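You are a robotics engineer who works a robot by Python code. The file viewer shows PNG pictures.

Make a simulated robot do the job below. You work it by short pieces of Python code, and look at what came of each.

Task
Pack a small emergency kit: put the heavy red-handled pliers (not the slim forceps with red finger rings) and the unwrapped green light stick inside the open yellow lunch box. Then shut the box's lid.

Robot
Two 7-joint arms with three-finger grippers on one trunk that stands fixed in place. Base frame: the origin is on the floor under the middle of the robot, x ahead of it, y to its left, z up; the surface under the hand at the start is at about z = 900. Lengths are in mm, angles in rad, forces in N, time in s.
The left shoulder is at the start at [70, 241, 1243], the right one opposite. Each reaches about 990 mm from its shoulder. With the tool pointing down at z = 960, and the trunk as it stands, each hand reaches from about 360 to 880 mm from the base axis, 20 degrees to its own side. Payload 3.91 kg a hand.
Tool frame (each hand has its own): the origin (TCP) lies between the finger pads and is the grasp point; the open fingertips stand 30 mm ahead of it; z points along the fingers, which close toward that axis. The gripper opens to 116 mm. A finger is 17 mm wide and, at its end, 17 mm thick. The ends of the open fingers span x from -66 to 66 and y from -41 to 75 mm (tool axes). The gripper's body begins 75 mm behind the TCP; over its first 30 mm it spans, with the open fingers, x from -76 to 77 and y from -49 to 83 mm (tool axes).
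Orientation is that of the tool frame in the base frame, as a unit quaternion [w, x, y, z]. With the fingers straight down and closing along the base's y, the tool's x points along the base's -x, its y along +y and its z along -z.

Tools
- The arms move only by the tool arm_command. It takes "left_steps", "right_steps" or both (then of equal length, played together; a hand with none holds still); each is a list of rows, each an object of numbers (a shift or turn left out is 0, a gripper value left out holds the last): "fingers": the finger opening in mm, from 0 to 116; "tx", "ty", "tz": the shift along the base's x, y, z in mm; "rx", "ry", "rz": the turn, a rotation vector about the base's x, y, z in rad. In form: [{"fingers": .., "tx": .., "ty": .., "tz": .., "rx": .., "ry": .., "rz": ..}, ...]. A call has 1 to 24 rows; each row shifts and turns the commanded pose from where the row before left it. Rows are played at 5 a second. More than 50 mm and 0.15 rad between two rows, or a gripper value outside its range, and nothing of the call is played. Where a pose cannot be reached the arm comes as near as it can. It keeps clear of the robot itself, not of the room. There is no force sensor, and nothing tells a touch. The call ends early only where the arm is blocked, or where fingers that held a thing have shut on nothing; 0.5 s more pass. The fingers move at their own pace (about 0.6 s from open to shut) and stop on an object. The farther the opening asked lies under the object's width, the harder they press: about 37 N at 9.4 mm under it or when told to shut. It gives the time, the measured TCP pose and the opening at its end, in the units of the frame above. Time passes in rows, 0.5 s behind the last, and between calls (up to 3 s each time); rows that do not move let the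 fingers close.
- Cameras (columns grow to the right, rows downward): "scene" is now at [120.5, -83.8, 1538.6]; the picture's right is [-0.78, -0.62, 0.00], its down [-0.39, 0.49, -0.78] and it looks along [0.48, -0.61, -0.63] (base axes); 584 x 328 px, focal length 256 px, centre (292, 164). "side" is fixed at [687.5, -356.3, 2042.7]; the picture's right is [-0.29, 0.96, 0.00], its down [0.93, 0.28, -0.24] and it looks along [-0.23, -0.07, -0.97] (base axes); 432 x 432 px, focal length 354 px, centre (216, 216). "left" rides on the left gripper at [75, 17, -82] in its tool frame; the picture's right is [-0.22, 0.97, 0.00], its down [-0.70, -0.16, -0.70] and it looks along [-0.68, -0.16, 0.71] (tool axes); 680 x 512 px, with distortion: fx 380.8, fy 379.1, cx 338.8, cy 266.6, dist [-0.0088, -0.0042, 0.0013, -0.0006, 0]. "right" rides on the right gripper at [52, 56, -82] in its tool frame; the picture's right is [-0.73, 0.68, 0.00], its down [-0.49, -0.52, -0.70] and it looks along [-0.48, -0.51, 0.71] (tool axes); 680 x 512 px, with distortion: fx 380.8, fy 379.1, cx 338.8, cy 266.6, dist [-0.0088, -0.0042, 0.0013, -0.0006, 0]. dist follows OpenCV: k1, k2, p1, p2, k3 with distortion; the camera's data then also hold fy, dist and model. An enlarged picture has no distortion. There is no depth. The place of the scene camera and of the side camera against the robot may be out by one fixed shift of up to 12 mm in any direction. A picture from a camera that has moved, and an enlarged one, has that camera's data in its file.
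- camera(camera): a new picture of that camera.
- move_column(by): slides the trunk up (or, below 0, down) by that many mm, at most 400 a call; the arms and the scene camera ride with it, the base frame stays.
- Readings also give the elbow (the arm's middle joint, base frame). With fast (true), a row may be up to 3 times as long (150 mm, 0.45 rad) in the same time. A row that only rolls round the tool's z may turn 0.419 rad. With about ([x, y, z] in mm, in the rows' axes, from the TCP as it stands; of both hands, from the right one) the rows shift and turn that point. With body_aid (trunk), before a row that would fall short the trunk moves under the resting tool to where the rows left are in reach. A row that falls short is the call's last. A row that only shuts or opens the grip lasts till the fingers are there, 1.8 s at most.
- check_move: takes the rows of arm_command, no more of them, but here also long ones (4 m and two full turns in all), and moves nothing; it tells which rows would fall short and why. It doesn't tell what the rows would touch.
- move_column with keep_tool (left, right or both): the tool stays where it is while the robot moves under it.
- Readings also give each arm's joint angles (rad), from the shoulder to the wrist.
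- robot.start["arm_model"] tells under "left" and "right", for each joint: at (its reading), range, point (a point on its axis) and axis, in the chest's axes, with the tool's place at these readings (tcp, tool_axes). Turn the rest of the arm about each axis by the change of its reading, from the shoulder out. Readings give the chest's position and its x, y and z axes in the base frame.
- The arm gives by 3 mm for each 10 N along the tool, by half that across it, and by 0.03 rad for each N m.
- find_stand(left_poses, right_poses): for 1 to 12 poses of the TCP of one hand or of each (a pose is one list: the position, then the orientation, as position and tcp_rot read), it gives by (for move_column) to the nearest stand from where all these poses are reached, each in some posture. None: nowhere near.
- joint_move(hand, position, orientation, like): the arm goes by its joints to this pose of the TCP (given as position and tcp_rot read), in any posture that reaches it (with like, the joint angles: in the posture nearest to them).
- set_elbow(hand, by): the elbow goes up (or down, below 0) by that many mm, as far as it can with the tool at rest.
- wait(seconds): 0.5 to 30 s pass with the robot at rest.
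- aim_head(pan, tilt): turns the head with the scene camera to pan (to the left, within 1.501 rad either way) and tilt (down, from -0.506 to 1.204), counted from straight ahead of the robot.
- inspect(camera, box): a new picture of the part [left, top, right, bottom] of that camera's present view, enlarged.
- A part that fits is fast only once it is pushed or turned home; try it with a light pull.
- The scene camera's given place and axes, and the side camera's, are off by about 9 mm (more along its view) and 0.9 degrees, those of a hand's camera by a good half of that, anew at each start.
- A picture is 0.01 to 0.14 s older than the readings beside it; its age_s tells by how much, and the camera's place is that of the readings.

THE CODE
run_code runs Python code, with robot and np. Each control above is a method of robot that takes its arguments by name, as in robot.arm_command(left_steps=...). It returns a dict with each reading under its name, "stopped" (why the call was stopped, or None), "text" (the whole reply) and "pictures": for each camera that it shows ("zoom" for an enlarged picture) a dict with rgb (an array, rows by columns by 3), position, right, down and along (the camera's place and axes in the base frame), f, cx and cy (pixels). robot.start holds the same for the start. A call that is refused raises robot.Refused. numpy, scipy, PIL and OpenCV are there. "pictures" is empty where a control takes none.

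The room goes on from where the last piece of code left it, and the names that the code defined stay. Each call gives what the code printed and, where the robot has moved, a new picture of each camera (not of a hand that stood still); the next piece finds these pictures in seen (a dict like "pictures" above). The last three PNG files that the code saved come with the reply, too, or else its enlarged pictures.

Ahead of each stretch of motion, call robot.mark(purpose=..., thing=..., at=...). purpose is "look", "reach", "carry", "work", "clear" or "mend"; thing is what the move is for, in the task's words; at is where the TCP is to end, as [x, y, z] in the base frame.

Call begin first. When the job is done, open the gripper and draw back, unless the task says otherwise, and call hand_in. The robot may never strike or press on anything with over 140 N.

Request:
begin()

```text
The code runs in /workdir/runs/start0.
t: 0.0
left_position: [514.3, -6.1, 1267.7]
left_tcp_rot: [0.0, 0.0, 1.0, 0.001]
left_grip_width: 116.1
left_joint angles: [2.351, 0.361, 1.26, 1.651, 1.695, 1.862, -2.574]
left_elbow: [331.0, 341.9, 1485.7]
right_position: [407.6, -524.7, 1219.2]
right_tcp_rot: [0.0, 0.0, 1.0, 0.0]
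right_grip_width: 116.0
right_joint angles: [2.885, -0.08, -0.841, 1.948, 0.635, -1.288, -0.588]
right_elbow: [184.3, -233.6, 1596.5]
trunk travel left (down, up): [-780.0, 60.0]
chest position: [4.0, -0.5, 1241.9]
chest axes: [[1.0, 0.0002, -0.0034], [-0.0002, 1.0, 0.0009], [0.0034, -0.0009, 1.0]]
head pan, tilt: [-0.899, 0.677]
at 0 s; pictures: scene, right, left, side
```

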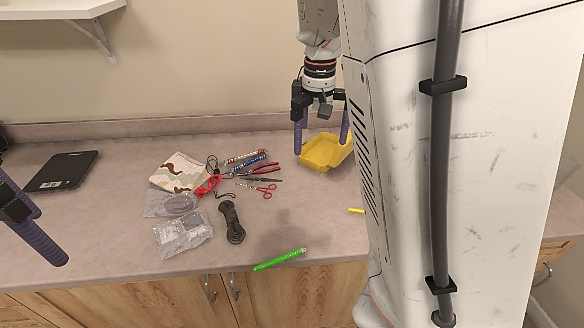

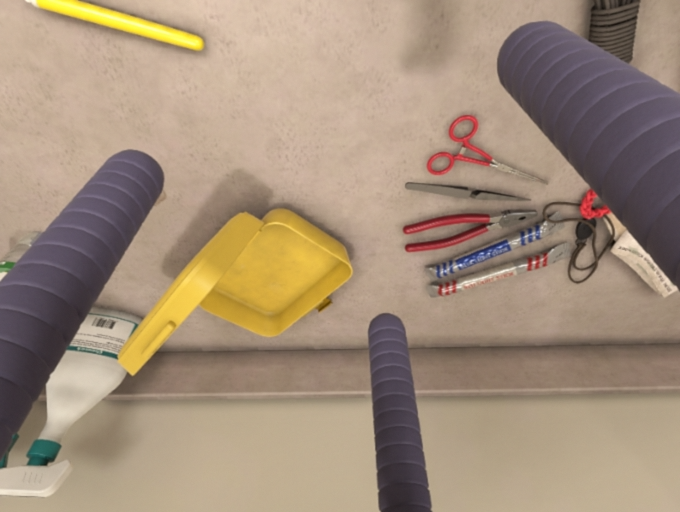

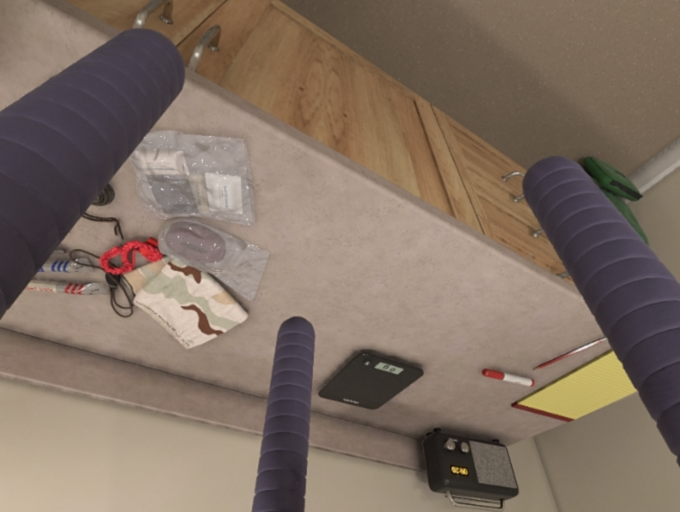

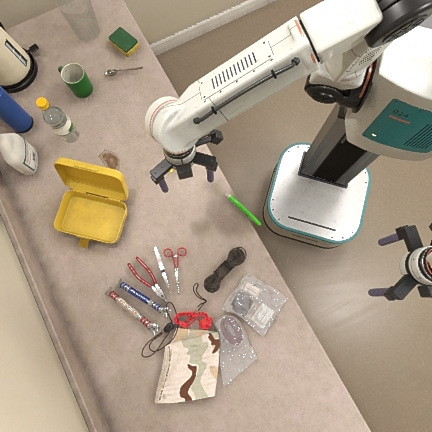

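```python
import pprint
from PIL import Image
s=robot.start
print(s.keys())
for k,v in s.items():
    if k!='pictures': pprint.pprint((k,v))
for k,v in s['pictures'].items():
    print(k,{a:b for a,b in v.items() if a!='rgb'})
Z={}
Z['sbox']=robot.inspect(camera='side',box=[35,145,145,255])
Z['spl']=robot.inspect(camera='side',box=[100,230,210,340])
Z['sst']=robot.inspect(camera='side',box=[205,170,285,250])
print(Z['sbox']['text'])
print({a:b for a,b in Z['sbox']['pictures']['zoom'].items() if a!='rgb'},Z['sbox']['pictures']['zoom']['rgb'].shape)
```

```text
dict_keys(['stopped', 'text', 't', 'left_position', 'left_tcp_rot', 'left_grip_width', 'left_joint angles', 'left_elbow', 'right_position', 'right_tcp_rot', 'right_grip_width', 'right_joint angles', 'right_elbow', 'trunk travel left (down, up)', 'chest position', 'chest axes', 'head pan, tilt', 'pictures', 'arm_model'])
('stopped', None)
('text',
 't: 0.0\n'
 'left_position: [514.3, -6.1, 1267.7]\n'
 'left_tcp_rot: [0.0, 0.0, 1.0, 0.001]\n'
 'left_grip_width: 116.1\n'
 'left_joint angles: [2.351, 0.361, 1.26, 1.651, 1.695, 1.862, -2.574]\n'
 'left_elbow: [331.0, 341.9, 1485.7]\n'
 'right_position: [407.6, -524.7, 1219.2]\n'
 'right_tcp_rot: [0.0, 0.0, 1.0, 0.0]\n'
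 'right_grip_width: 116.0\n'
 'right_joint angles: [2.885, -0.08, -0.841, 1.948, 0.635, -1.288, -0.588]\n'
 'right_elbow: [184.3, -233.6, 1596.5]\n'
 'trunk travel left (down, up): [-780.0, 60.0]\n'
 'chest position: [4.0, -0.5, 1241.9]\n'
 'chest axes: [[1.0, 0.0002, -0.0034], [-0.0002, 1.0, 0.0009], [0.0034, '
 '-0.0009, 1.0]]\n'
 'head pan, tilt: [-0.899, 0.677]')
('t', 0.0)
('left_position', [514.3, -6.1, 1267.7])
('left_tcp_rot', [0.0, 0.0, 1.0, 0.001])
('left_grip_width', 116.1)
('left_joint angles', [2.351, 0.361, 1.26, 1.651, 1.695, 1.862, -2.574])
('left_elbow', [331.0, 341.9, 1485.7])
('right_position', [407.6, -524.7, 1219.2])
('right_tcp_rot', [0.0, 0.0, 1.0, 0.0])
('right_grip_width', 116.0)
('right_joint angles', [2.885, -0.08, -0.841, 1.948, 0.635, -1.288, -0.588])
('right_elbow', [184.3, -233.6, 1596.5])
('trunk travel left (down, up)', [-780.0, 60.0])
('chest position', [4.0, -0.5, 1241.9])
('chest axes',
 [[1.0, 0.0002, -0.0034], [-0.0002, 1.0, 0.0009], [0.0034, -0.0009, 1.0]])
('head pan, tilt', [-0.899, 0.677])
('arm_model',
 {'left': {'at': [2.35148,
                  0.36093,
                  1.25995,
                  1.65073,
                  1.69471,
                  1.86314,
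                  -2.57419],
           'axis': [[0.0, -1.0, 0.0009],
                    [-0.7062, 0.0006, 0.708],
                    [-0.6624, -0.3538, -0.6603],
                    [0.5958, 0.2855, -0.7507],
                    [-0.3998, 0.9161, 0.0311],
                    [0.4624, 0.7307, 0.5023],
                    [-0.0057, 0.0008, 1.0]],
           'point': [[65.8, 166.2, 0.4],
                     [65.8, 242.1, 0.4],
                     [139.4, 281.4, 73.7],
                     [325.8, 344.1, 245.5],
                     [398.3, 238.9, 263.1],
                     [504.3, -3.9, 254.8],
                     [504.6, -4.0, 199.8]],
           'range': [[-1.15192, 2.96706],
                     [-0.40143, 2.56563],
                     [-2.56563, 2.56563],
                     [0.03491, 2.51327],
                     [-2.86234, 2.86234],
                     [-2.86234, 2.86234],
                     [-3.00197, 3.00197]],
           'slides': [False, False, False, False, False, False, False],
           'tcp': [505.6, -4.1, 29.8],
           'tool_axes': [[-1.0, -0.0001, -0.0057],
                         [-0.0001, 1.0, -0.0008],
                         [0.0057, -0.0008, -1.0]]},
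  'right': {'at': [2.88573,
                   -0.08046,
                   -0.8416,
                   1.94779,
                   0.63547,
                   -1.28788,
                   -0.58748],
            'axis': [[0.0, -1.0, 0.0009],
                     [0.9683, -0.0002, -0.2498],
                     [0.249, 0.0813, 0.9651],
                     [0.7086, 0.6639, -0.2388],
                     [0.5221, -0.7211, -0.4554],
                     [-0.4766, -0.7215, -0.5022],
                     [0.0061, -0.0012, -1.0]],
            'point': [[65.8, -164.0, 0.7],
                      [65.8, -239.9, 0.8],
                      [93.5, -230.8, 108.0],
                      [179.5, -234.0, 354.5],
                      [260.0, -330.4, 325.6],
                      [398.5, -521.5, 204.8],
                      [398.8, -521.6, 149.8]],
            'range': [[-1.15192, 2.96706],
                      [-0.40143, 2.56563],
                      [-2.56563, 2.56563],
                      [0.03491, 2.51327],
                      [-2.86234, 2.86234],
                      [-2.86234, 2.86234],
                      [-3.00197, 3.00197]],
            'slides': [False, False, False, False, False, False, False],
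            'tcp': [399.8, -521.8, -20.2],
            'tool_axes': [[-1.0, -0.0004, -0.0061],
                          [-0.0004, 1.0, -0.0012],
                          [0.0061, -0.0012, -1.0]]}})
scene {'position': array([ 120.5,  -83.8, 1538.6]), 'right': array([-0.7829, -0.6221,  0.0021]), 'down': array([-0.3925,  0.4913, -0.7776]), 'along': array([ 0.4827, -0.6096, -0.6288]), 'f': 256.5, 'cx': 292.0, 'cy': 164.0, 'age_s': 0.018}
right {'position': array([ 354.8, -467.6, 1301. ]), 'right': array([7.313e-01, 6.821e-01, 5.000e-04]), 'down': array([ 0.4872, -0.523 ,  0.6994]), 'along': array([ 0.4773, -0.5111, -0.7148]), 'f': 380.8, 'cx': 338.8, 'cy': 266.6, 'fy': 379.1, 'dist': array([-0.0088, -0.0042,  0.0013, -0.0006,  0.    ]), 'model': 'radial', 'age_s': 0.038}
left {'position': array([ 439.5,   10.5, 1350.8]), 'right': array([2.246e-01, 9.744e-01, 9.000e-04]), 'down': array([ 0.6974, -0.1614,  0.6983]), 'along': array([ 0.6807, -0.1563, -0.7158]), 'f': 380.8, 'cx': 338.8, 'cy': 266.6, 'fy': 379.1, 'dist': array([-0.0088, -0.0042,  0.0013, -0.0006,  0.    ]), 'model': 'radial', 'age_s': 0.039}
side {'position': array([ 687.5, -356.3, 2042.7]), 'right': array([-0.2874,  0.9578,  0.    ]), 'down': array([ 0.9298,  0.279 , -0.2399]), 'along': array([-0.2298, -0.0689, -0.9708]), 'f': 354.2, 'cx': 216.0, 'cy': 216.0, 'age_s': 0.098}
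3.93 times; it has an f, cx and cy of its own
{'position': array([ 687.5, -356.3, 2042.7]), 'right': array([-0.2874,  0.9578,  0.    ]), 'down': array([ 0.9298,  0.279 , -0.2399]), 'along': array([-0.2298, -0.0689, -0.9708]), 'f': 1391.1, 'cx': 710.8, 'cy': 278.8, 'age_s': 0.098} (432, 432, 3)
at 0 s; pictures: 002_zoom.png, 003_zoom.png, 004_zoom.png
```

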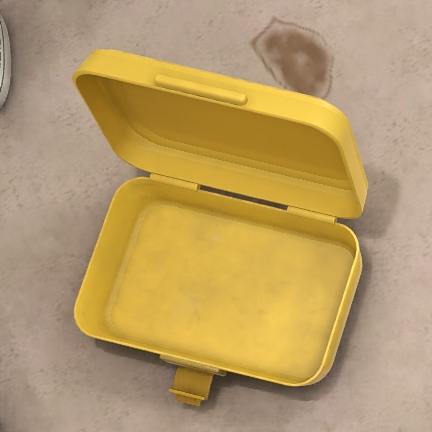

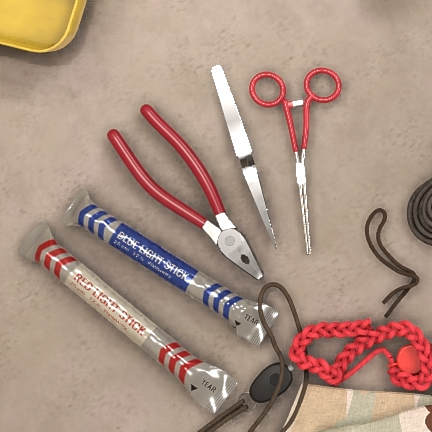

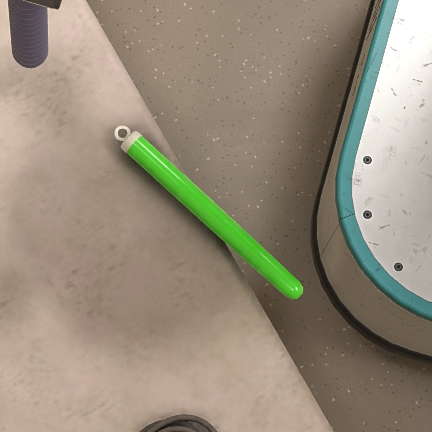

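```python
Z['rbox']=robot.inspect(camera='right',box=[110,190,370,385])
Z['rpl']=robot.inspect(camera='right',box=[385,145,585,305])
Z['cst']=robot.inspect(camera='scene',box=[230,230,330,286])
for k in ['rbox','rpl','cst']:
    print({a:b for a,b in Z[k]['pictures']['zoom'].items() if a!='rgb'},Z[k]['pictures']['zoom']['rgb'].shape)
```

```text
{'position': array([ 354.8, -467.6, 1301. ]), 'right': array([7.313e-01, 6.821e-01, 5.000e-04]), 'down': array([ 0.4872, -0.523 ,  0.6994]), 'along': array([ 0.4773, -0.5111, -0.7148]), 'f': 992.7, 'cx': 598.4, 'cy': 202.3, 'age_s': 0.038} (513, 680, 3)
{'position': array([ 354.8, -467.6, 1301. ]), 'right': array([7.313e-01, 6.821e-01, 5.000e-04]), 'down': array([ 0.4872, -0.523 ,  0.6994]), 'along': array([ 0.4773, -0.5111, -0.7148]), 'f': 1207.5, 'cx': -126.9, 'cy': 390.8, 'age_s': 0.038} (513, 680, 3)
{'position': array([ 120.5,  -83.8, 1538.6]), 'right': array([-0.7829, -0.6221,  0.0021]), 'down': array([-0.3925,  0.4913, -0.7776]), 'along': array([ 0.4827, -0.6096, -0.6288]), 'f': 1498.1, 'cx': 362.1, 'cy': -385.0, 'age_s': 0.018} (328, 584, 3)
at 0 s; pictures: 005_zoom.png, 006_zoom.png, 007_zoom.png
```

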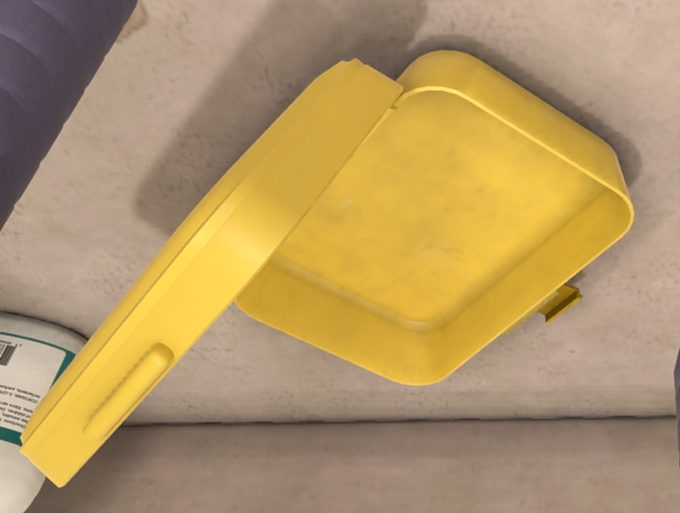

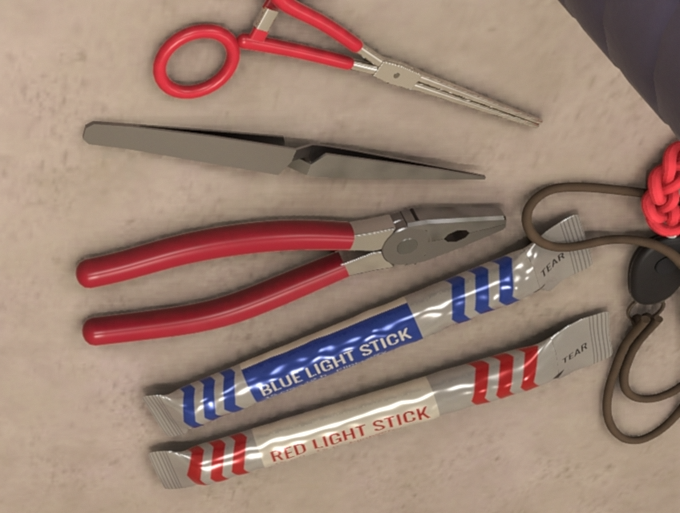

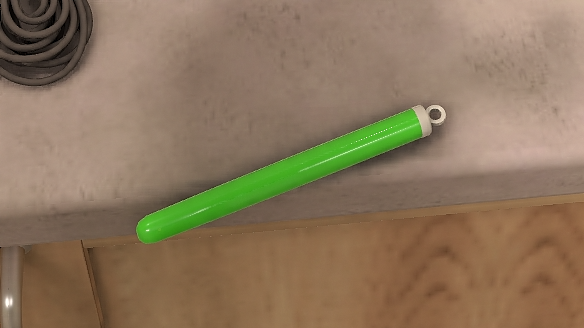

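```python
Z['cbox']=robot.inspect(camera='scene',box=[275,120,375,176])
Z['cpl']=robot.inspect(camera='scene',box=[200,145,300,201])
Z['rlatch']=robot.inspect(camera='right',box=[270,250,383,335])
for k in ['cbox','cpl','rlatch']:
    print({a:b for a,b in Z[k]['pictures']['zoom'].items() if a!='rgb'},Z[k]['pictures']['zoom']['rgb'].shape)
```

```text
{'position': array([ 120.5,  -83.8, 1538.6]), 'right': array([-0.7829, -0.6221,  0.0021]), 'down': array([-0.3925,  0.4913, -0.7776]), 'along': array([ 0.4827, -0.6096, -0.6288]), 'f': 1498.1, 'cx': 99.3, 'cy': 257.4, 'age_s': 0.018} (328, 584, 3)
{'position': array([ 120.5,  -83.8, 1538.6]), 'right': array([-0.7829, -0.6221,  0.0021]), 'down': array([-0.3925,  0.4913, -0.7776]), 'along': array([ 0.4827, -0.6096, -0.6288]), 'f': 1498.1, 'cx': 537.3, 'cy': 111.4, 'age_s': 0.018} (328, 584, 3)
{'position': array([ 354.8, -467.6, 1301. ]), 'right': array([7.313e-01, 6.821e-01, 5.000e-04]), 'down': array([ 0.4872, -0.523 ,  0.6994]), 'along': array([ 0.4773, -0.5111, -0.7148]), 'f': 2288.3, 'cx': 413.6, 'cy': 100.3, 'age_s': 0.038} (513, 680, 3)
at 0 s; pictures: 008_zoom.png, 009_zoom.png, 010_zoom.png
```

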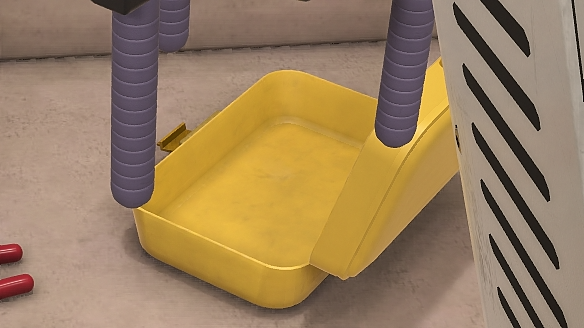

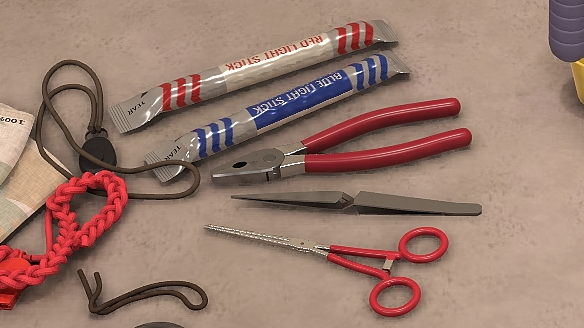

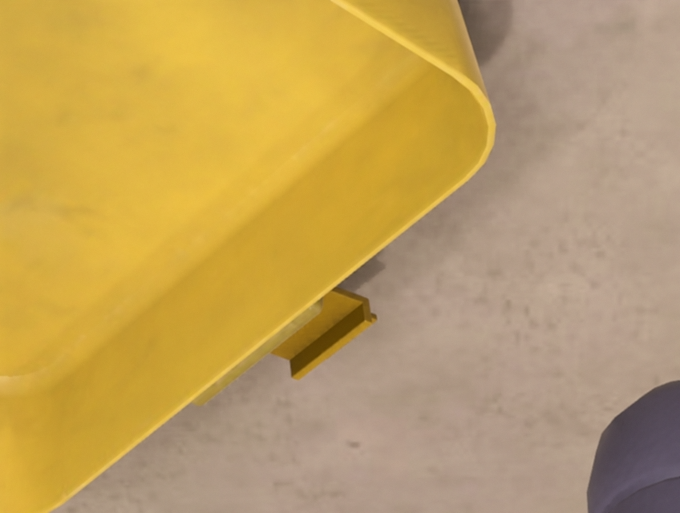

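```python
import cv2
from scipy.spatial.transform import Rotation as R
def P(k): return Z[k]['pictures']['zoom']
def ray(c,uv):
    if 'dist' in c:
        K=np.array([[c['f'],0,c['cx']],[0,c['fy'],c['cy']],[0,0,1.]])
        x,y=cv2.undistortPoints(np.array([[uv]],float),K,np.array(c['dist']))[0,0]
    else:
        x=(uv[0]-c['cx'])/c['f'];y=(uv[1]-c['cy'])/c['f']
    d=c['along']+x*c['right']+y*c['down']
    return np.array(c['position'],float),d/np.linalg.norm(d)
def onz(c,uv,z):
    o,d=ray(c,uv);return o+d*(z-o[2])/d[2]
def tri(obs):
    A=np.zeros((3,3));b=np.zeros(3);rs=[]
    for c,uv in obs:
        o,d=ray(c,uv);M=np.eye(3)-np.outer(d,d);A+=M;b+=M@o;rs.append((o,M))
    p=np.linalg.solve(A,b)
    return p,[round(float(np.linalg.norm(M@(p-o))),1) for o,M in rs]
def proj(c,p):
    q=np.atleast_2d(np.array(p,float))-c['position']
    X=np.stack([q@c['right'],q@c['down'],q@c['along']],1)
    if 'dist' in c:
        K=np.array([[c['f'],0,c['cx']],[0,c['fy'],c['cy']],[0,0,1.]])
        return cv2.projectPoints(X,np.zeros(3),np.zeros(3),K,np.array(c['dist']))[0][:,0]
    return np.stack([X[:,0]/X[:,2]*c['f']+c['cx'],X[:,1]/X[:,2]*c['f']+c['cy']],1)
np.set_printoptions(precision=1,suppress=True)
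pts={
'tip':[('spl',(261,277)),('rpl',(504,217)),('cpl',(212,175))],
'h1end':[('spl',(145,107)),('rpl',(80,273)),('cpl',(467,137))],
'h2end':[('spl',(112,132)),('rpl',(87,332)),('cpl',(457,106))],
'pivot':[('spl',(230,241)),('rpl',(407,247)),('cpl',(267,157))],
'tw_tip':[('spl',(276,249)),('rpl',(485,177)),('cpl',(231,196))],
'tw_end':[('spl',(217,66)),('rpl',(84,132)),('cpl',(481,209))],
'fo_tip':[('spl',(309,254)),('rpl',(541,123)),('cpl',(205,227))],
'ring1':[('spl',(267,89)),('rpl',(196,61)),('cpl',(423,245))],
}
for k,v in pts.items():
    print(k,tri([(P(a),uv) for a,uv in v]),[onz(P(a),uv,905) for a,uv in v])
print('stick')
for v in [[('sst',(122,133)),('cst',(436,115))],[('sst',(295,290)),('cst',(147,231))]]:
    print(tri([(P(a),uv) for a,uv in v]),[onz(P(a),uv,908) for a,uv in v])
```

```text
tip (array([ 721. , -506.4,  919. ]), [2.2, 3.2, 5.1]) [array([ 723.3, -507.1,  905. ]), array([ 738.2, -506.2,  905. ]), array([ 729. , -517.8,  905. ])]
h1end (array([ 622.5, -637.7,  916.6]), [0.8, 4.6, 4.7]) [array([ 622.2, -641.4,  905. ]), array([ 635.5, -641.2,  905. ]), array([ 626.4, -648.2,  905. ])]
h2end (array([ 648.7, -656.6,  917.2]), [0.9, 5.0, 5.5]) [array([ 649.1, -660.2,  905. ]), array([ 663.2, -660.5,  905. ]), array([ 652.9, -668.7,  905. ])]
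pivot (array([ 702.4, -537.9,  923.2]), [1.5, 3.1, 4.3]) [array([ 703.8, -539.9,  905. ]), array([ 723.4, -540.7,  905. ]), array([ 714.5, -552. ,  905. ])]
tw_tip (array([ 697.7, -501.8,  918.6]), [1.6, 3.5, 4.8]) [array([ 699.2, -502.6,  905. ]), array([ 714.5, -502. ,  905. ]), array([ 704.7, -511.8,  905. ])]
tw_end (array([ 573.9, -594. ,  913.3]), [0.2, 4.9, 4.9]) [array([ 573.2, -596. ,  905. ]), array([ 584.1, -595.8,  905. ]), array([ 574.2, -600.5,  905. ])]
fo_tip (array([ 694.1, -476.3,  914. ]), [1.6, 3.9, 5.1]) [array([ 695.3, -476.1,  905. ]), array([ 707.1, -475.7,  905. ]), array([ 696. , -482.5,  905. ])]
ring1 (array([ 580.3, -548.3,  913.7]), [0.6, 4.9, 4.7]) [array([ 579.4, -550.4,  905. ]), array([ 590.8, -548.9,  905. ]), array([ 580.9, -554.1,  905. ])]
stick
(array([ 339.9, -419.5,  914.5]), [1.2, 1.2]) [array([ 337.1, -420.8,  908. ]), array([ 342.8, -422. ,  908. ])]
(array([ 404.9, -292.6,  916.4]), [0.1, 0.1]) [array([ 402.7, -292.2,  908. ]), array([ 408.7, -295.3,  908. ])]
at 0 s; pictures: none, as the robot has not moved
```

```python
Z['sgr']=robot.inspect(camera='side',box=[140,115,230,205])
Z['sgl']=robot.inspect(camera='side',box=[345,220,432,307])
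Z['cgr']=robot.inspect(camera='scene',box=[225,50,421,160])
def toolR(q): return R.from_quat([q[1],q[2],q[3],q[0]]).as_matrix()
S=robot.start['pictures']
for h in ['right','left']:
    Rt=toolR(robot.start[h+'_tcp_rot']);p=np.array(robot.start[h+'_position'])
    F=np.array([[0,66.5,21.5],[57.6,-33.2,21.5],[-57.6,-33.2,21.5]])
    W=F@Rt.T+p
    print(h,W)
    print(proj(S[h],W)); print(proj(P('sgr' if h=='right' else 'sgl'),W)); print(proj(P('cgr') if h=='right' else S['scene'],W))
```

```text
right [[ 407.6 -458.2 1197.7]
 [ 350.  -557.9 1197.7]
 [ 465.2 -557.9 1197.7]]
[[519.   61.5]
 [128.7 179. ]
 [380.9 329.8]]
[[332.1 320.9]
 [185.6 172.7]
 [116.7 369.1]]
[[209.4 298.3]
 [342.2 267.7]
 [227.4 222.1]]
left [[ 514.3   60.4 1246.3]
 [ 456.7  -39.3 1246.1]
 [ 571.9  -39.3 1246.1]]
[[548.8 174.5]
 [159.6  55.2]
 [297.3 326.5]]
[[366.3 308.2]
 [168.3 122.1]
 [121.  369.1]]
[[-65.6 292.8]
 [ 57.6 258.3]
 [ 30.6 213.4]]
at 0 s; pictures: 011_zoom.png, 012_zoom.png, 013_zoom.png
```

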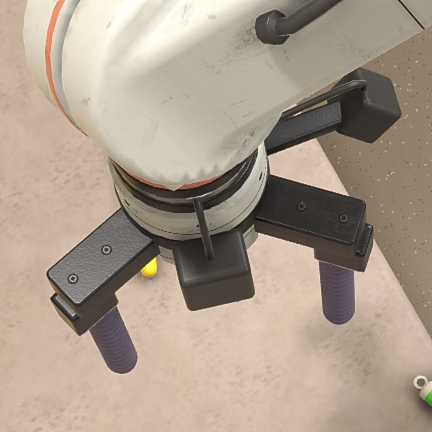

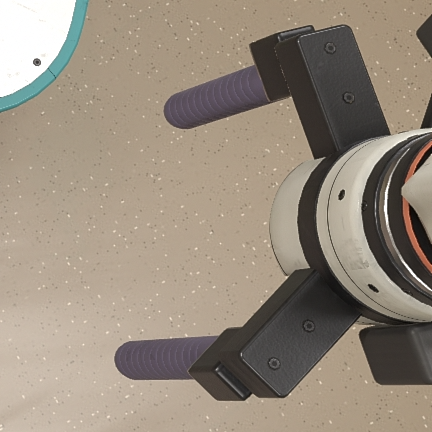

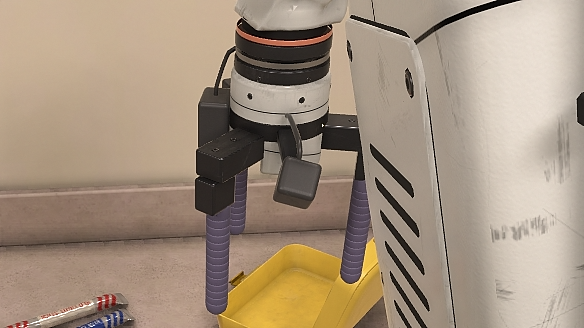

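```python
Z['f1']=robot.inspect(camera='right',box=[470,0,680,158])
Z['f2']=robot.inspect(camera='right',box=[0,130,210,288])
Z['f3']=robot.inspect(camera='right',box=[290,295,500,453])
```

```text
at 0 s; pictures: 014_zoom.png, 015_zoom.png, 016_zoom.png
```

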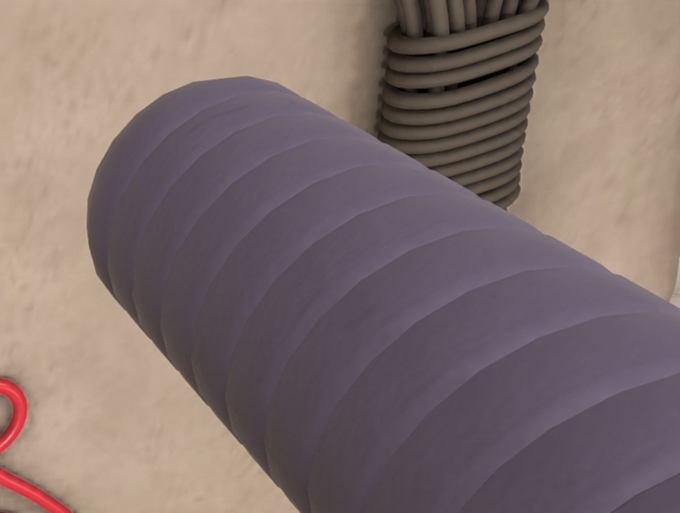

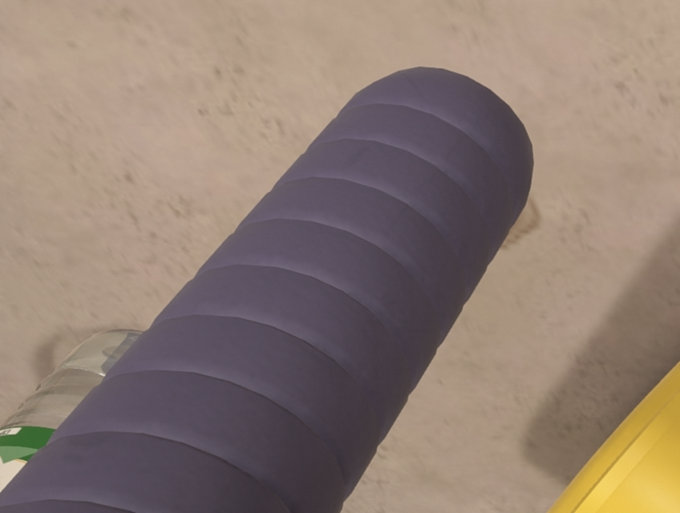

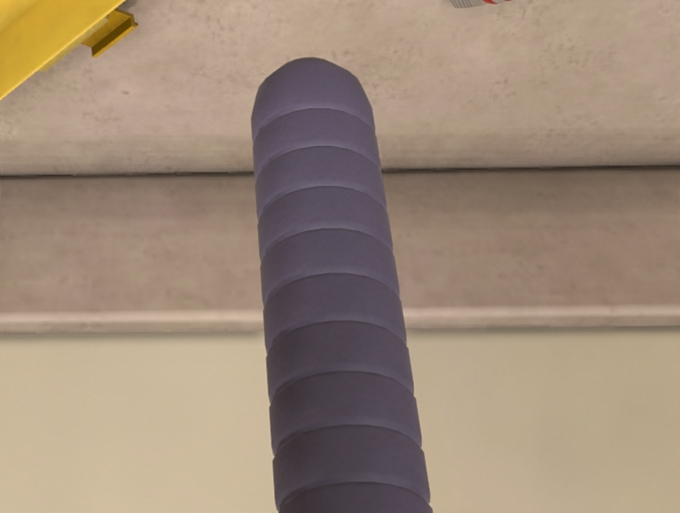

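```python
from scipy.optimize import least_squares
def rays(c,uv):
    uv=np.array(uv,float).reshape(-1,2)
    if 'dist' in c:
        K=np.array([[c['f'],0,c['cx']],[0,c['fy'],c['cy']],[0,0,1.]])
        xy=cv2.undistortPoints(uv[:,None,:],K,np.array(c['dist']))[:,0]
    else:
        xy=(uv-[c['cx'],c['cy']])/c['f']
    d=np.c_[xy,np.ones(len(xy))]
    return d/np.linalg.norm(d,axis=1,keepdims=True)
def camR(c):
    M=np.stack([c['right'],c['down'],c['along']],1);u,_,vt=np.linalg.svd(M);return u@vt
def finger_contour(c):
    im=cv2.GaussianBlur(c['rgb'],(0,0),0.8).astype(float)
    m=((im[...,2]-im[...,1]>5)&(im[...,2]>=im[...,0]-3)&(im.sum(2)<400)).astype(np.uint8)
    m=cv2.morphologyEx(m,cv2.MORPH_OPEN,np.ones((5,5)));m=cv2.morphologyEx(m,cv2.MORPH_CLOSE,np.ones((5,5)))
    cs,_=cv2.findContours(m,cv2.RETR_EXTERNAL,cv2.CHAIN_APPROX_NONE)
    cs=sorted(cs,key=cv2.contourArea)[-3:]
    from scipy.ndimage import map_coordinates,gaussian_filter1d
    g=c['rgb'].astype(float).mean(2);out=[]
    for k in cs:
        k=k[:,0].astype(float);ks=gaussian_filter1d(k,4,axis=0,mode='wrap')
        t=np.roll(ks,-2,0)-np.roll(ks,2,0);t/=np.linalg.norm(t,axis=1,keepdims=True)+1e-9
        n=np.c_[-t[:,1],t[:,0]]
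        for p,nn in zip(ks[::2],n[::2]):
            if not(10<p[0]<670 and 10<p[1]<502):continue
            ss=np.arange(-5,5.01,.25);q=p+ss[:,None]*nn
            v=map_coordinates(g,[q[:,1],q[:,0]],order=1);dv=np.abs(gaussian_filter1d(v,3,order=1))
            i=dv.argmax()
            if dv[i]>2 and 2<i<len(ss)-3: out.append(q[i])
    return np.array(out)
def fingers_xy(w):
    r=w/2+8.5
    return np.array([[0,r],[r*.8660,-r/2],[-r*.8660,-r/2]])
def capdist(o,D,w,ztip=21.5):
    res=[]
    for fx,fy in fingers_xy(w):
        a=np.array([fx,fy,0.]);
        t=((a[:2]-o[:2])@D[:,:2].T)/(D[:,:2]**2).sum(1)
        z=np.clip(o[2]+t*D[:,2],-80,ztip)
        q=np.c_[np.full(len(z),fx),np.full(len(z),fy),z]-o
        res.append(np.linalg.norm(np.cross(q,D),axis=1))
    return np.min(res,0)
CAL={}
for h in ['right','left']:
    c=S[h];Rt=toolR(robot.start[h+'_tcp_rot']);p=np.array(robot.start[h+'_position'])
    o0=Rt.T@(c['position']-p);R0=Rt.T@camR(c)
    uv=finger_contour(c);d=rays(c,uv)
    def f(x):
        return np.r_[capdist(o0+x[:3],d@(R.from_rotvec(x[3:6]/1000).as_matrix()@R0).T,116)-x[6]]
    r=least_squares(f,np.r_[np.zeros(6),8.5],loss='soft_l1',f_scale=.2)
    r=least_squares(f,r.x,loss='cauchy',f_scale=.15)
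    print(h,len(uv),o0,np.round(r.x,2).tolist(),np.median(np.abs(r.fun)),np.percentile(np.abs(r.fun),90))
    CAL[h]=dict(o0=o0,R0=R0,do=r.x[:3],dr=r.x[3:6]/1000)
    im=c['rgb'].copy()
    for q,e in zip(uv,r.fun): cv2.circle(im,(int(round(q[0])),int(round(q[1]))),1,(0,255,0) if abs(e)<.3 else (255,0,0),-1)
    Image.fromarray(im).save(f'cal_{h}.png')
```

```text
right 341 [ 52.8  57.1 -81.8] [1.05, -2.78, 1.23, -0.5, 2.55, -4.31, 8.32] 0.04845636722479796 0.14379458228150632
left 298 [ 74.8  16.8 -83.1] [1.45, 2.8, 6.18, 9.66, -12.2, 10.61, 8.35] 0.057736272471242245 0.14475094225830568
at 0 s; pictures: cal_right.png, cal_left.png
```

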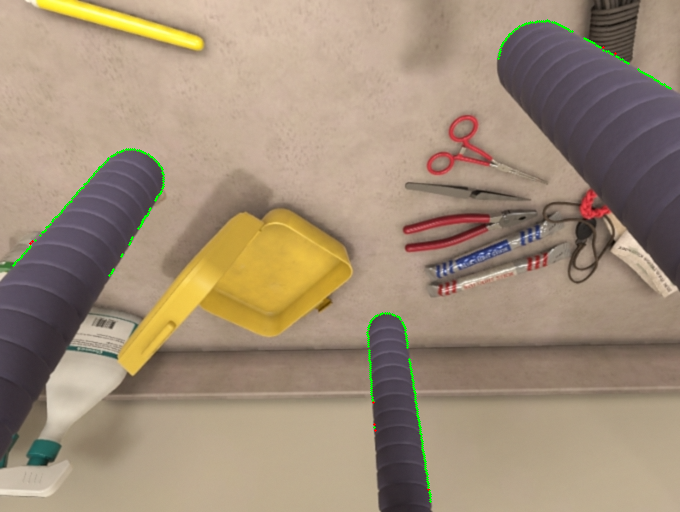

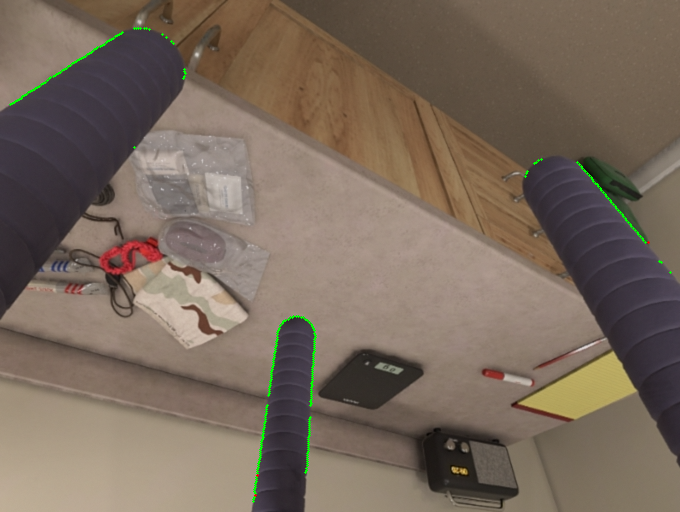

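```python
Z['lpl']=robot.inspect(camera='left',box=[10,200,270,395])
Z['scl']=robot.inspect(camera='side',box=[125,280,255,410])
Z['ccl']=robot.inspect(camera='scene',box=[130,140,270,219])
```

```text
at 0 s; pictures: 017_zoom.png, 018_zoom.png, 019_zoom.png
```

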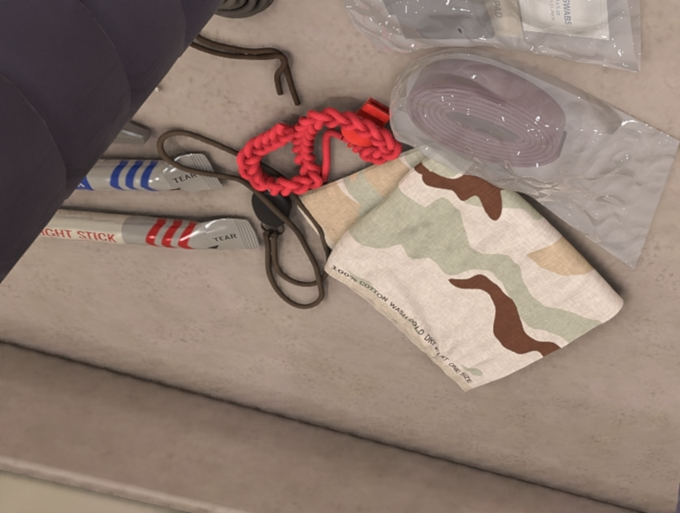

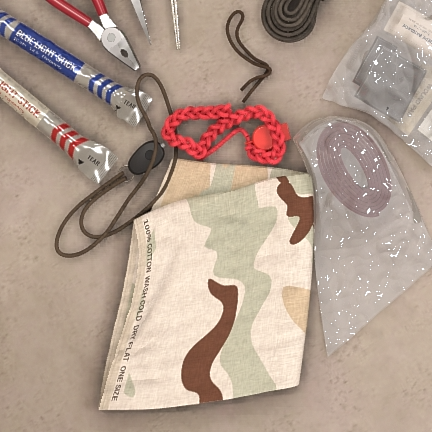

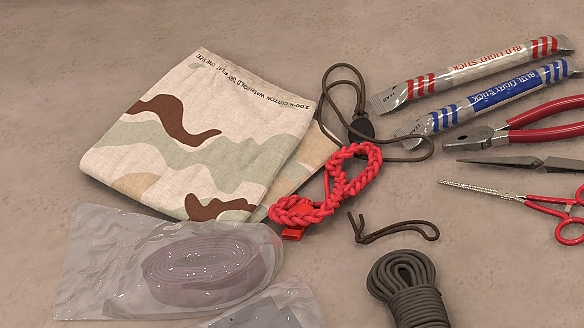

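```python
camof=lambda k:{'s':'side','c':'scene','r':'right','l':'left'}[k[0]]
def corr(c,x):
    c=dict(c);M=R.from_rotvec(np.array(x[3:6])/1000).as_matrix()@camR(c)
    c['position']=c['position']+x[:3];c['right'],c['down'],c['along']=M.T;return c
X0={'side':np.zeros(6),'scene':np.zeros(6)}
for h in ['right','left']:
    Rt=toolR(robot.start[h+'_tcp_rot']);X0[h]=np.r_[Rt@CAL[h]['do'],Rt@CAL[h]['dr']*1000]
SIG={'side':np.r_[[7]*3,[10]*3],'scene':np.r_[[7]*3,[10]*3],'right':np.r_[[1]*3,[2.5]*3],'left':np.r_[[1.5]*3,[4]*3]}
pts.update({
'tip':[('spl',(261,277)),('rpl',(504,217)),('cpl',(212,175)),('lpl',(151,132))],
'string':[('sst',(122,133)),('cst',(436,115))],
'stend':[('sst',(294,289)),('cst',(150,229))],
'cl1':[('lpl',(466,390)),('scl',(99,410)),('ccl',(202,46))],
'bag':[('lpl',(634,267)),('scl',(328,356)),('ccl',(50,320))],
'brown':[('lpl',(449,282)),('scl',(211,280)),('ccl',(222,132))],
'cord':[('lpl',(298,103)),('spl',(387,316)),('cpl',(81,271))],
'tear_r':[('lpl',(226,238)),('spl',(209,385)),('rpl',(575,352)),('cpl',(138,104))],
'latchA':[('sbox',(208,398)),('rlatch',(370,319)),('cbox',(161,142))],
'latchB':[('sbox',(170,389)),('rlatch',(294,377)),('cbox',(185,123))],
})
known=[('sgr',(339,309),[407.6,-458.2,1197.7]),('sgr',(122,358),[465.2,-557.9,1197.7]),
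('sgl',(181,112),[456.7,-39.3,1246.1]),('sgl',(132,359),[571.9,-39.3,1246.1]),
('cbox',(133,188),[407.6,-458.2,1197.7]),('cbox',(396,127),[350,-557.9,1197.7]),('cbox',(170,32),[465.2,-557.9,1197.7])]
names=list(pts);cams=list(X0)
p0=np.array([tri([(P(a),uv) for a,uv in pts[k]])[0] for k in names])
def f(x):
    C={c:x[6*i:6*i+6] for i,c in enumerate(cams)};PP=x[24:].reshape(-1,3);r=[]
    for c in cams:r+=list((C[c]-X0[c])/SIG[c])
    for k,p in zip(names,PP):
        for a,uv in pts[k]: r+=list((proj(corr(P(a),C[camof(a)]),p)[0]-uv)/1.5)
    for a,uv,p in known: r+=list((proj(corr(P(a),C[camof(a)]),p)[0]-uv)/2)
    return np.array(r)
r=least_squares(f,np.r_[np.concatenate([X0[c] for c in cams]),p0.ravel()],loss='soft_l1')
C={c:r.x[6*i:6*i+6] for i,c in enumerate(cams)};print(C,X0);print(np.sqrt((r.fun**2).mean()),np.abs(r.fun).max())
PT=dict(zip(names,r.x[24:].reshape(-1,3)))
for k in PT:print(k,PT[k])
def PC(k): return corr(P(k),C[camof(k)])
def ortho(c,x0,x1,y0,y1,z,s=3):
    # picture: right = -y, down = -x (as seen from the robot)
    ys=np.arange(y1,y0,-1/s);xs=np.arange(x1,x0,-1/s)
    XX,YY=np.meshgrid(xs,ys,indexing='ij')
    uv=proj(c,np.c_[XX.ravel(),YY.ravel(),np.full(XX.size,z)]).reshape(*XX.shape,2).astype(np.float32)
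    im=cv2.remap(c['rgb'],uv[...,0],uv[...,1],cv2.INTER_CUBIC)
    T=lambda p:(int(round((y1-p[1])*s)),int(round((x1-p[0])*s)))
    ov=im.copy()
    for x in range(int(np.ceil(x0/20))*20,int(x1)+1,20):
        cv2.line(ov,T((x,y0)),T((x,y1)),(0,0,0),1);cv2.putText(im,str(x),(2,T((x,y0))[1]-2),0,.4,(0,0,160),1)
    for y in range(int(np.ceil(y0/20))*20,int(y1)+1,20):
        cv2.line(ov,T((x0,y)),T((x1,y)),(0,0,0),1);cv2.putText(im,str(y),(T((x0,y))[0]+2,12),0,.4,(0,0,160),1)
    return cv2.addWeighted(im,.8,ov,.2,0),T
a,_=ortho(PC('spl'),570,790,-720,-470,906);b,_=ortho(PC('rpl'),570,790,-720,-470,906)
Image.fromarray(a).save('o1.png');Image.fromarray(b).save('o2.png')
```

```text
{'side': array([ -3.6,  -3.6,  -3.8,   1.6, -10.5,  -0.4]), 'scene': array([ 3.9, -6.6,  5.6,  7. ,  5.2, 14. ]), 'right': array([-1.1, -2.8, -1.3,  0.4,  2.3,  2.9]), 'left': array([ -2.1,   3.1,  -5.5, -14.9, -10. ,  -9.7])} {'side': array([0., 0., 0., 0., 0., 0.]), 'scene': array([0., 0., 0., 0., 0., 0.]), 'right': array([-1. , -2.8, -1.2,  0.5,  2.6,  4.3]), 'left': array([ -1.5,   2.8,  -6.2,  -9.7, -12.2, -10.6])}
6.778883493736618 77.88048695436049
tip [ 731.8 -507.5  907.2]
h1end [ 631.2 -641.1  907.3]
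h2end [ 657.8 -659.8  908. ]
pivot [ 712.3 -540.2  913.1]
tw_tip [ 707.4 -503.2  908.6]
tw_end [ 582.1 -597.4  903.9]
fo_tip [ 703.7 -477.4  904.2]
ring1 [ 588.5 -550.7  904.1]
string [ 348.3 -421.8  909.1]
stend [ 412.5 -295.3  909.4]
cl1 [1014.2 -447.9  919.4]
bag [ 918.8 -266.7  903.7]
brown [ 884.8 -387.2  922.1]
cord [ 731.1 -404.7  904.3]
tear_r [ 820.  -520.7  911.2]
latchA [ 643.4 -795.5  930.9]
latchB [ 645.9 -827.2  929.3]
at 0 s; pictures: o1.png, o2.png
```

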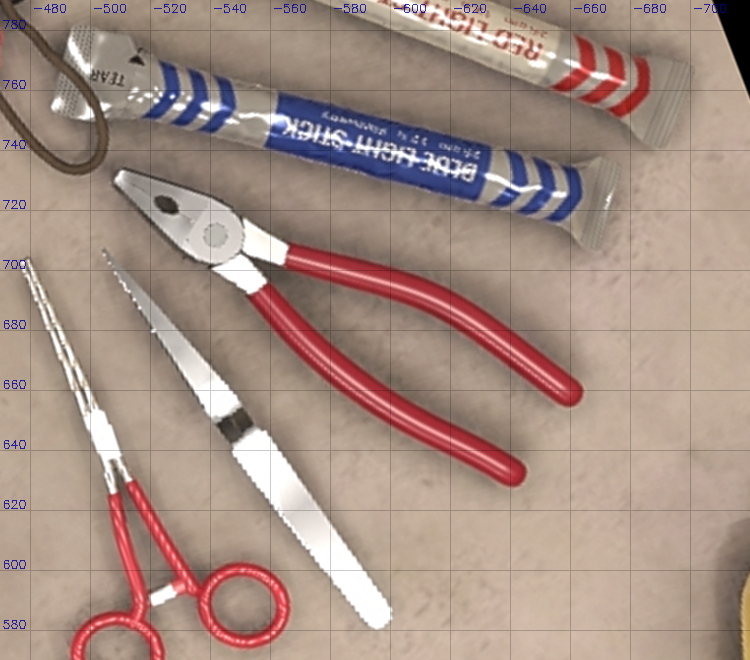

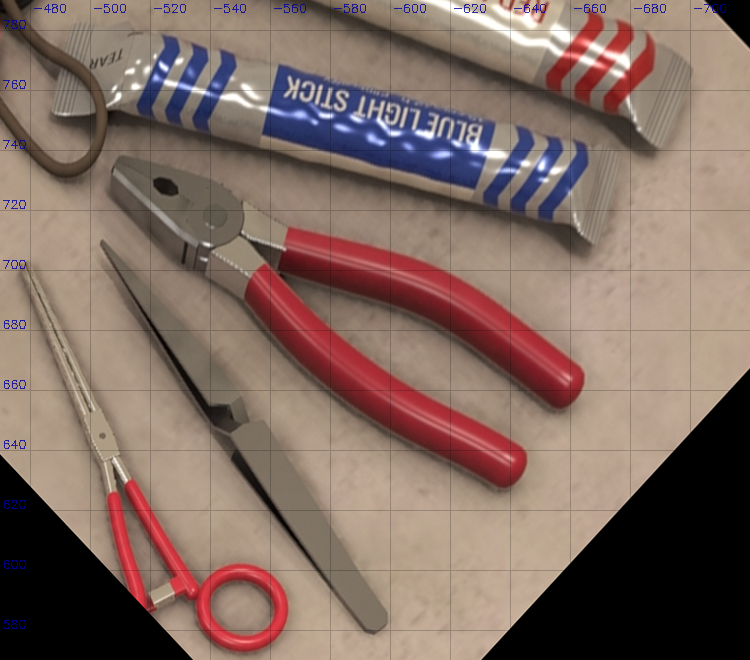

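```python
for k in names:
    print(k,[(a,np.round(proj(PC(a),PT[k])[0]-uv,1).tolist()) for a,uv in pts[k]])
for a,uv,p in known: print(a,proj(PC(a),p)[0]-uv)
Z['sb1']=robot.inspect(camera='side',box=[48,150,134,236])
Z['sb2']=robot.inspect(camera='side',box=[50,175,132,257])
for k in ['sb1','sb2']:
    Image.fromarray(cv2.resize(P(k)['rgb'],None,fx=2,fy=2,interpolation=cv2.INTER_CUBIC)).save(k+'.png')
```

```text
tip [('spl', [0.7, 0.8]), ('rpl', [-0.8, -0.2]), ('cpl', [-1.3, 2.5]), ('lpl', [-1.4, 3.5])]
h1end [('spl', [0.2, 0.6]), ('rpl', [0.5, 0.1]), ('cpl', [1.8, 0.1])]
h2end [('spl', [0.2, 0.3]), ('rpl', [0.1, 0.0]), ('cpl', [0.4, -0.1])]
pivot [('spl', [-0.6, 0.4]), ('rpl', [0.8, -0.2]), ('cpl', [1.9, 0.2])]
tw_tip [('spl', [0.4, 0.2]), ('rpl', [-0.1, 0.1]), ('cpl', [0.1, -0.1])]
tw_end [('spl', [-0.6, 0.1]), ('rpl', [0.6, -0.2]), ('cpl', [0.9, -0.1])]
fo_tip [('spl', [0.3, 0.2]), ('rpl', [-0.4, -0.5]), ('cpl', [-0.5, -1.1])]
ring1 [('spl', [0.8, 0.7]), ('rpl', [-0.1, 0.1]), ('cpl', [0.5, -0.2])]
string [('sst', [0.4, 0.5]), ('cst', [0.5, -0.2])]
stend [('sst', [-0.2, -0.2]), ('cst', [-0.2, 0.1])]
cl1 [('lpl', [0.3, 0.4]), ('scl', [-0.7, -0.7]), ('ccl', [-0.5, 0.5])]
bag [('lpl', [3.2, -0.3]), ('scl', [1.0, -0.1]), ('ccl', [27.0, -116.8])]
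brown [('lpl', [0.4, -0.7]), ('scl', [-1.1, -1.2]), ('ccl', [-1.5, -0.9])]
cord [('lpl', [-0.1, -0.2]), ('spl', [-0.8, -0.6]), ('cpl', [-0.9, 0.1])]
tear_r [('lpl', [-0.7, -1.0]), ('spl', [-0.3, -0.1]), ('rpl', [0.1, 1.5]), ('cpl', [-1.3, 2.6])]
latchA [('sbox', [-0.4, -0.6]), ('rlatch', [0.0, -0.1]), ('cbox', [-0.6, -0.1])]
latchB [('sbox', [0.3, 0.3]), ('rlatch', [-0.3, 0.0]), ('cbox', [-0.7, -0.1])]
sgr [-0.2 -0.5]
sgr [ 0.1 -0.7]
sgl [-0.3 -0.7]
sgl [0.5 0.5]
cbox [-0.1 -1.5]
cbox [-0.4  0. ]
cbox [0.1 1.5]
at 0 s; pictures: sb1.png, sb2.png
```

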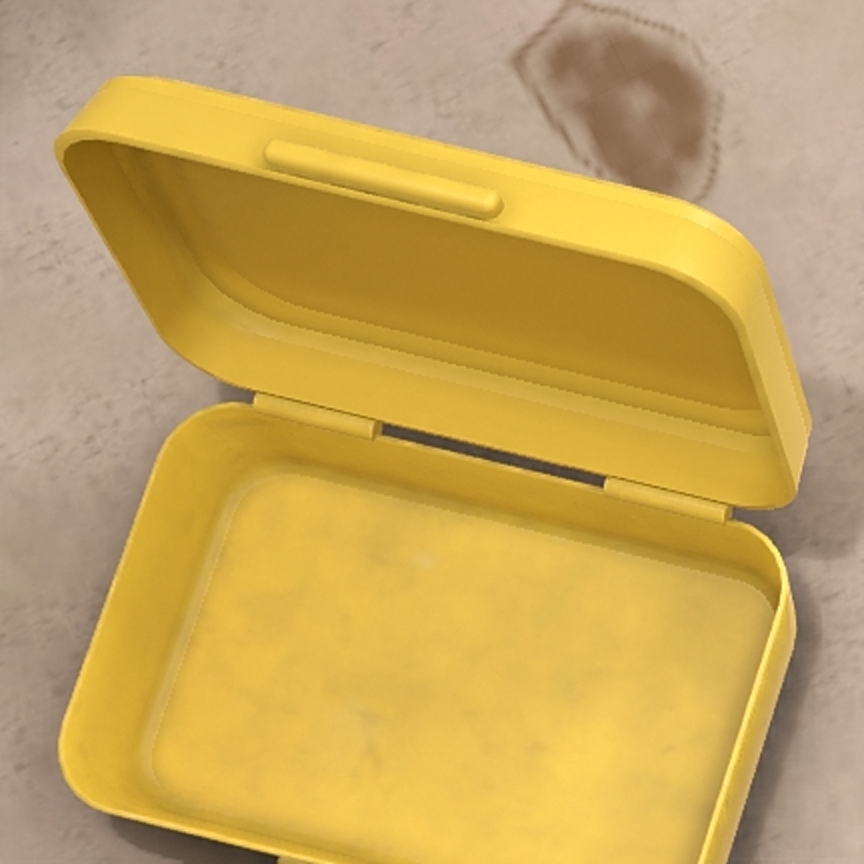

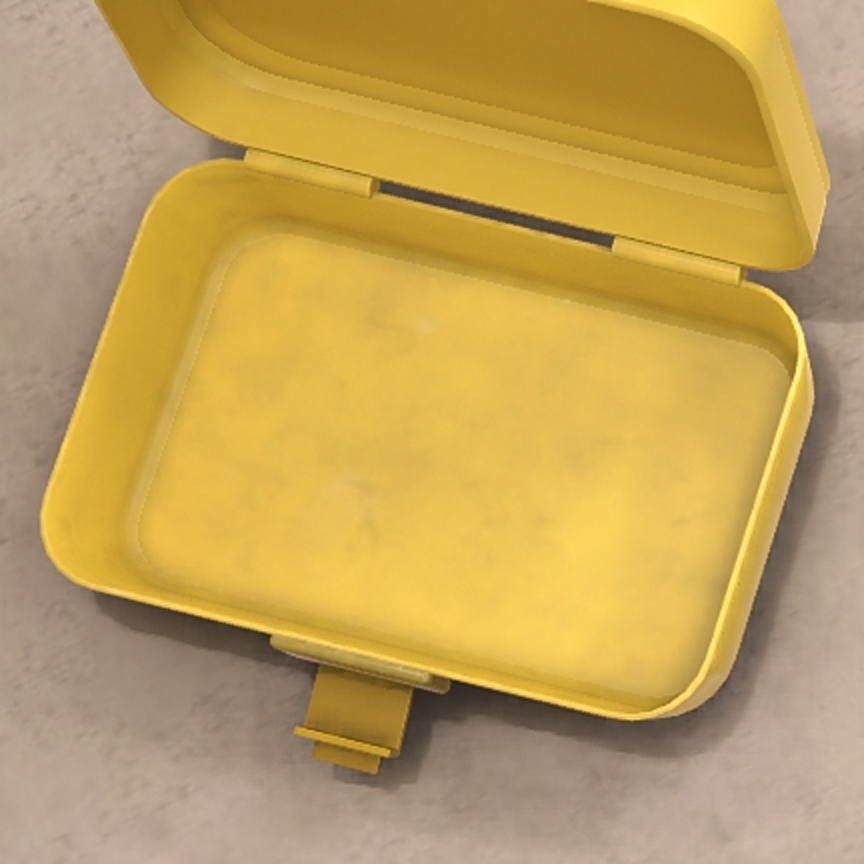

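```python
pts['bag']=pts['bag'][:2]
r=least_squares(f,r.x,loss='soft_l1')
C={c:r.x[6*i:6*i+6] for i,c in enumerate(cams)};print(C);print(np.sqrt((r.fun**2).mean()),np.abs(r.fun).max())
PT=dict(zip(names,r.x[24:].reshape(-1,3)))
for k in PT:print(k,PT[k])
rim=[('sb2',np.array(u)/2-.25) for u in [(45,505),(90,375),(135,245),(160,190),(205,162),(770,288),(798,325),(800,380),(760,510),(725,635),(690,695),(640,718),(550,703),(200,622),(90,590),(55,560)]]
rim+=[('rbox',u) for u in [(430,88),(460,95),(540,145),(615,192),(633,215),(615,245),(540,303),(460,368),(420,384),(380,373),(310,342),(250,315)]]
rim+=[('cbox',u) for u in [(200,130),(250,89),(285,70),(320,79),(370,97),(170,223),(230,252),(275,268),(300,267)]]
def sd(q,a,b,rc):
    d=np.abs(q)-[a-rc,b-rc];return np.linalg.norm(np.maximum(d,0))+min(max(d),0)-rc
def g(x):
    cx,cy,z,yaw,a,b,rc=x;M=R.from_euler('z',yaw).as_matrix()[:2,:2]
    return [sd(M.T@(onz(PC(k),uv,z)[:2]-[cx,cy]),a,b,rc) for k,uv in rim]
rb=least_squares(g,[545,-815,945,0.07,70,100,20],loss='soft_l1');print(np.round(rb.x,3).tolist(),rb.fun)
BX=rb.x
hA=onz(PC('sb2'),(246/2,156/2),BX[2]);hB=onz(PC('sb2'),(742/2,275/2),BX[2]);print(hA,hB)
Mb=R.from_euler('z',BX[3]).as_matrix();ob=np.array(BX[:3])
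print(Mb.T@(hA-ob),Mb.T@(hB-ob))
lidp=[('sb1',np.array(u)/2-.25) for u in [(58,152),(90,130),(180,146),(570,242),(650,264),(720,305),(765,390),(797,485),(110,255),(165,342)]]
lidp+=[('rbox',u) for u in [(330,185),(270,255),(200,338),(120,425),(62,485),(400,97)]]
lidp+=[('cbox',u) for u in [(312,255),(340,198),(365,147)]]
hx=(Mb.T@((hA+hB)/2-ob))[0]
def gl(x):
    th,hx_,hz=x;out=[]
    e=Mb@[np.cos(th),0,np.sin(th)];n=Mb@[-np.sin(th),0,np.cos(th)];h=ob+Mb@[hx_,0,hz]
    L=[]
    a,b,rc=BX[4:7]
    for sx,sy,a0 in [(1,1,0),(-1,1,90),(-1,-1,180),(1,-1,270)]:
        for t in np.radians(np.linspace(a0,a0+90,12)):L.append([sx*(a-rc)+rc*np.cos(t),sy*(b-rc)+rc*np.sin(t)])
    L=np.array(L+L[:1]);W=h+np.outer(L[:,0]-hx_,e)+np.outer(L[:,1],Mb[:,1])
    for k,uv in lidp:
        q=proj(PC(k),W);A=q[:-1];B=q[1:];t=np.clip(((uv-A)*(B-A)).sum(1)/((B-A)**2).sum(1),0,1)
        out.append(np.linalg.norm(A+t[:,None]*(B-A)-uv,axis=1).min())
    return out
rl=least_squares(gl,[1.9,hx,0],loss='soft_l1');print(np.degrees(rl.x[0]),rl.x,rl.fun)
print('ridge',tri([(PC('sb1'),(490/2,203/2)),(PC('rbox'),(161,355))]),tri([(PC('sb1'),(275/2,152/2)),(PC('rbox'),(92,430))]))
```

```text
{'side': array([ -3.8,  -3.9,  -3.9,   1.9, -10.8,  -0.3]), 'scene': array([ 2.9, -5.5,  6.6,  6.6,  5.8, 14.9]), 'right': array([-1.2, -2.7, -1.3,  0.4,  2.5,  3.4]), 'left': array([ -2. ,   2.9,  -5.5, -13.5, -11. , -10.3])}
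0.5218461698226446 2.276148207505192
tip [ 732.  -507.3  906.6]
h1end [ 631.4 -641.   906.8]
h2end [ 658.  -659.7  907.6]
pivot [ 712.5 -540.   912.5]
tw_tip [ 707.7 -502.9  908. ]
tw_end [ 582.2 -597.3  903.3]
fo_tip [ 703.9 -477.1  903.6]
ring1 [ 588.7 -550.6  903.5]
string [ 348.  -421.8  907.8]
stend [ 412.4 -295.   907.9]
cl1 [1014.4 -447.4  919.3]
bag [ 918.6 -268.   904.4]
brown [ 884.9 -386.7  922. ]
cord [ 731.3 -404.3  903.8]
tear_r [ 820.2 -520.4  910.8]
latchA [ 643.5 -795.3  930.7]
latchB [ 646.  -827.1  929.2]
[552.026, -817.992, 943.09, 0.05, 69.682, 104.417, 25.777] [ 0.1  0.3  0.7  1.1  0.4  0.4 -0.1  0.3  0.5  1.7  0.4 -0.4 -0.6  1.
 -0.1 -0.2 -0.5 -0.9 -1.4 -1.6  0.5  1.   0.1  0.7 -0.8 -1.6 -1.3 -1.
 -1.  -1.3  1.3 -0.1  0.6 -0.1  1.8 -0.  -0.5]
[ 485.8 -902.8  943.1] [ 477.8 -743.7  943.1]
[-70.4 -81.3   0. ] [-70.4  78.    0. ]
105.05006765320623 [  1.8 -71.3   2.8] [0.6 0.7 1.9 0.  1.4 2.5 1.2 2.3 1.1 0.1 1.7 1.7 1.  0.7 0.3 3.  1.3 2.
 2.2]
ridge (array([ 436.9, -792.3, 1080.2]), [0.4, 0.4]) (array([ 439.8, -857.3, 1080. ]), [0.1, 0.1])
at 0 s; pictures: none, as the robot has not moved
```

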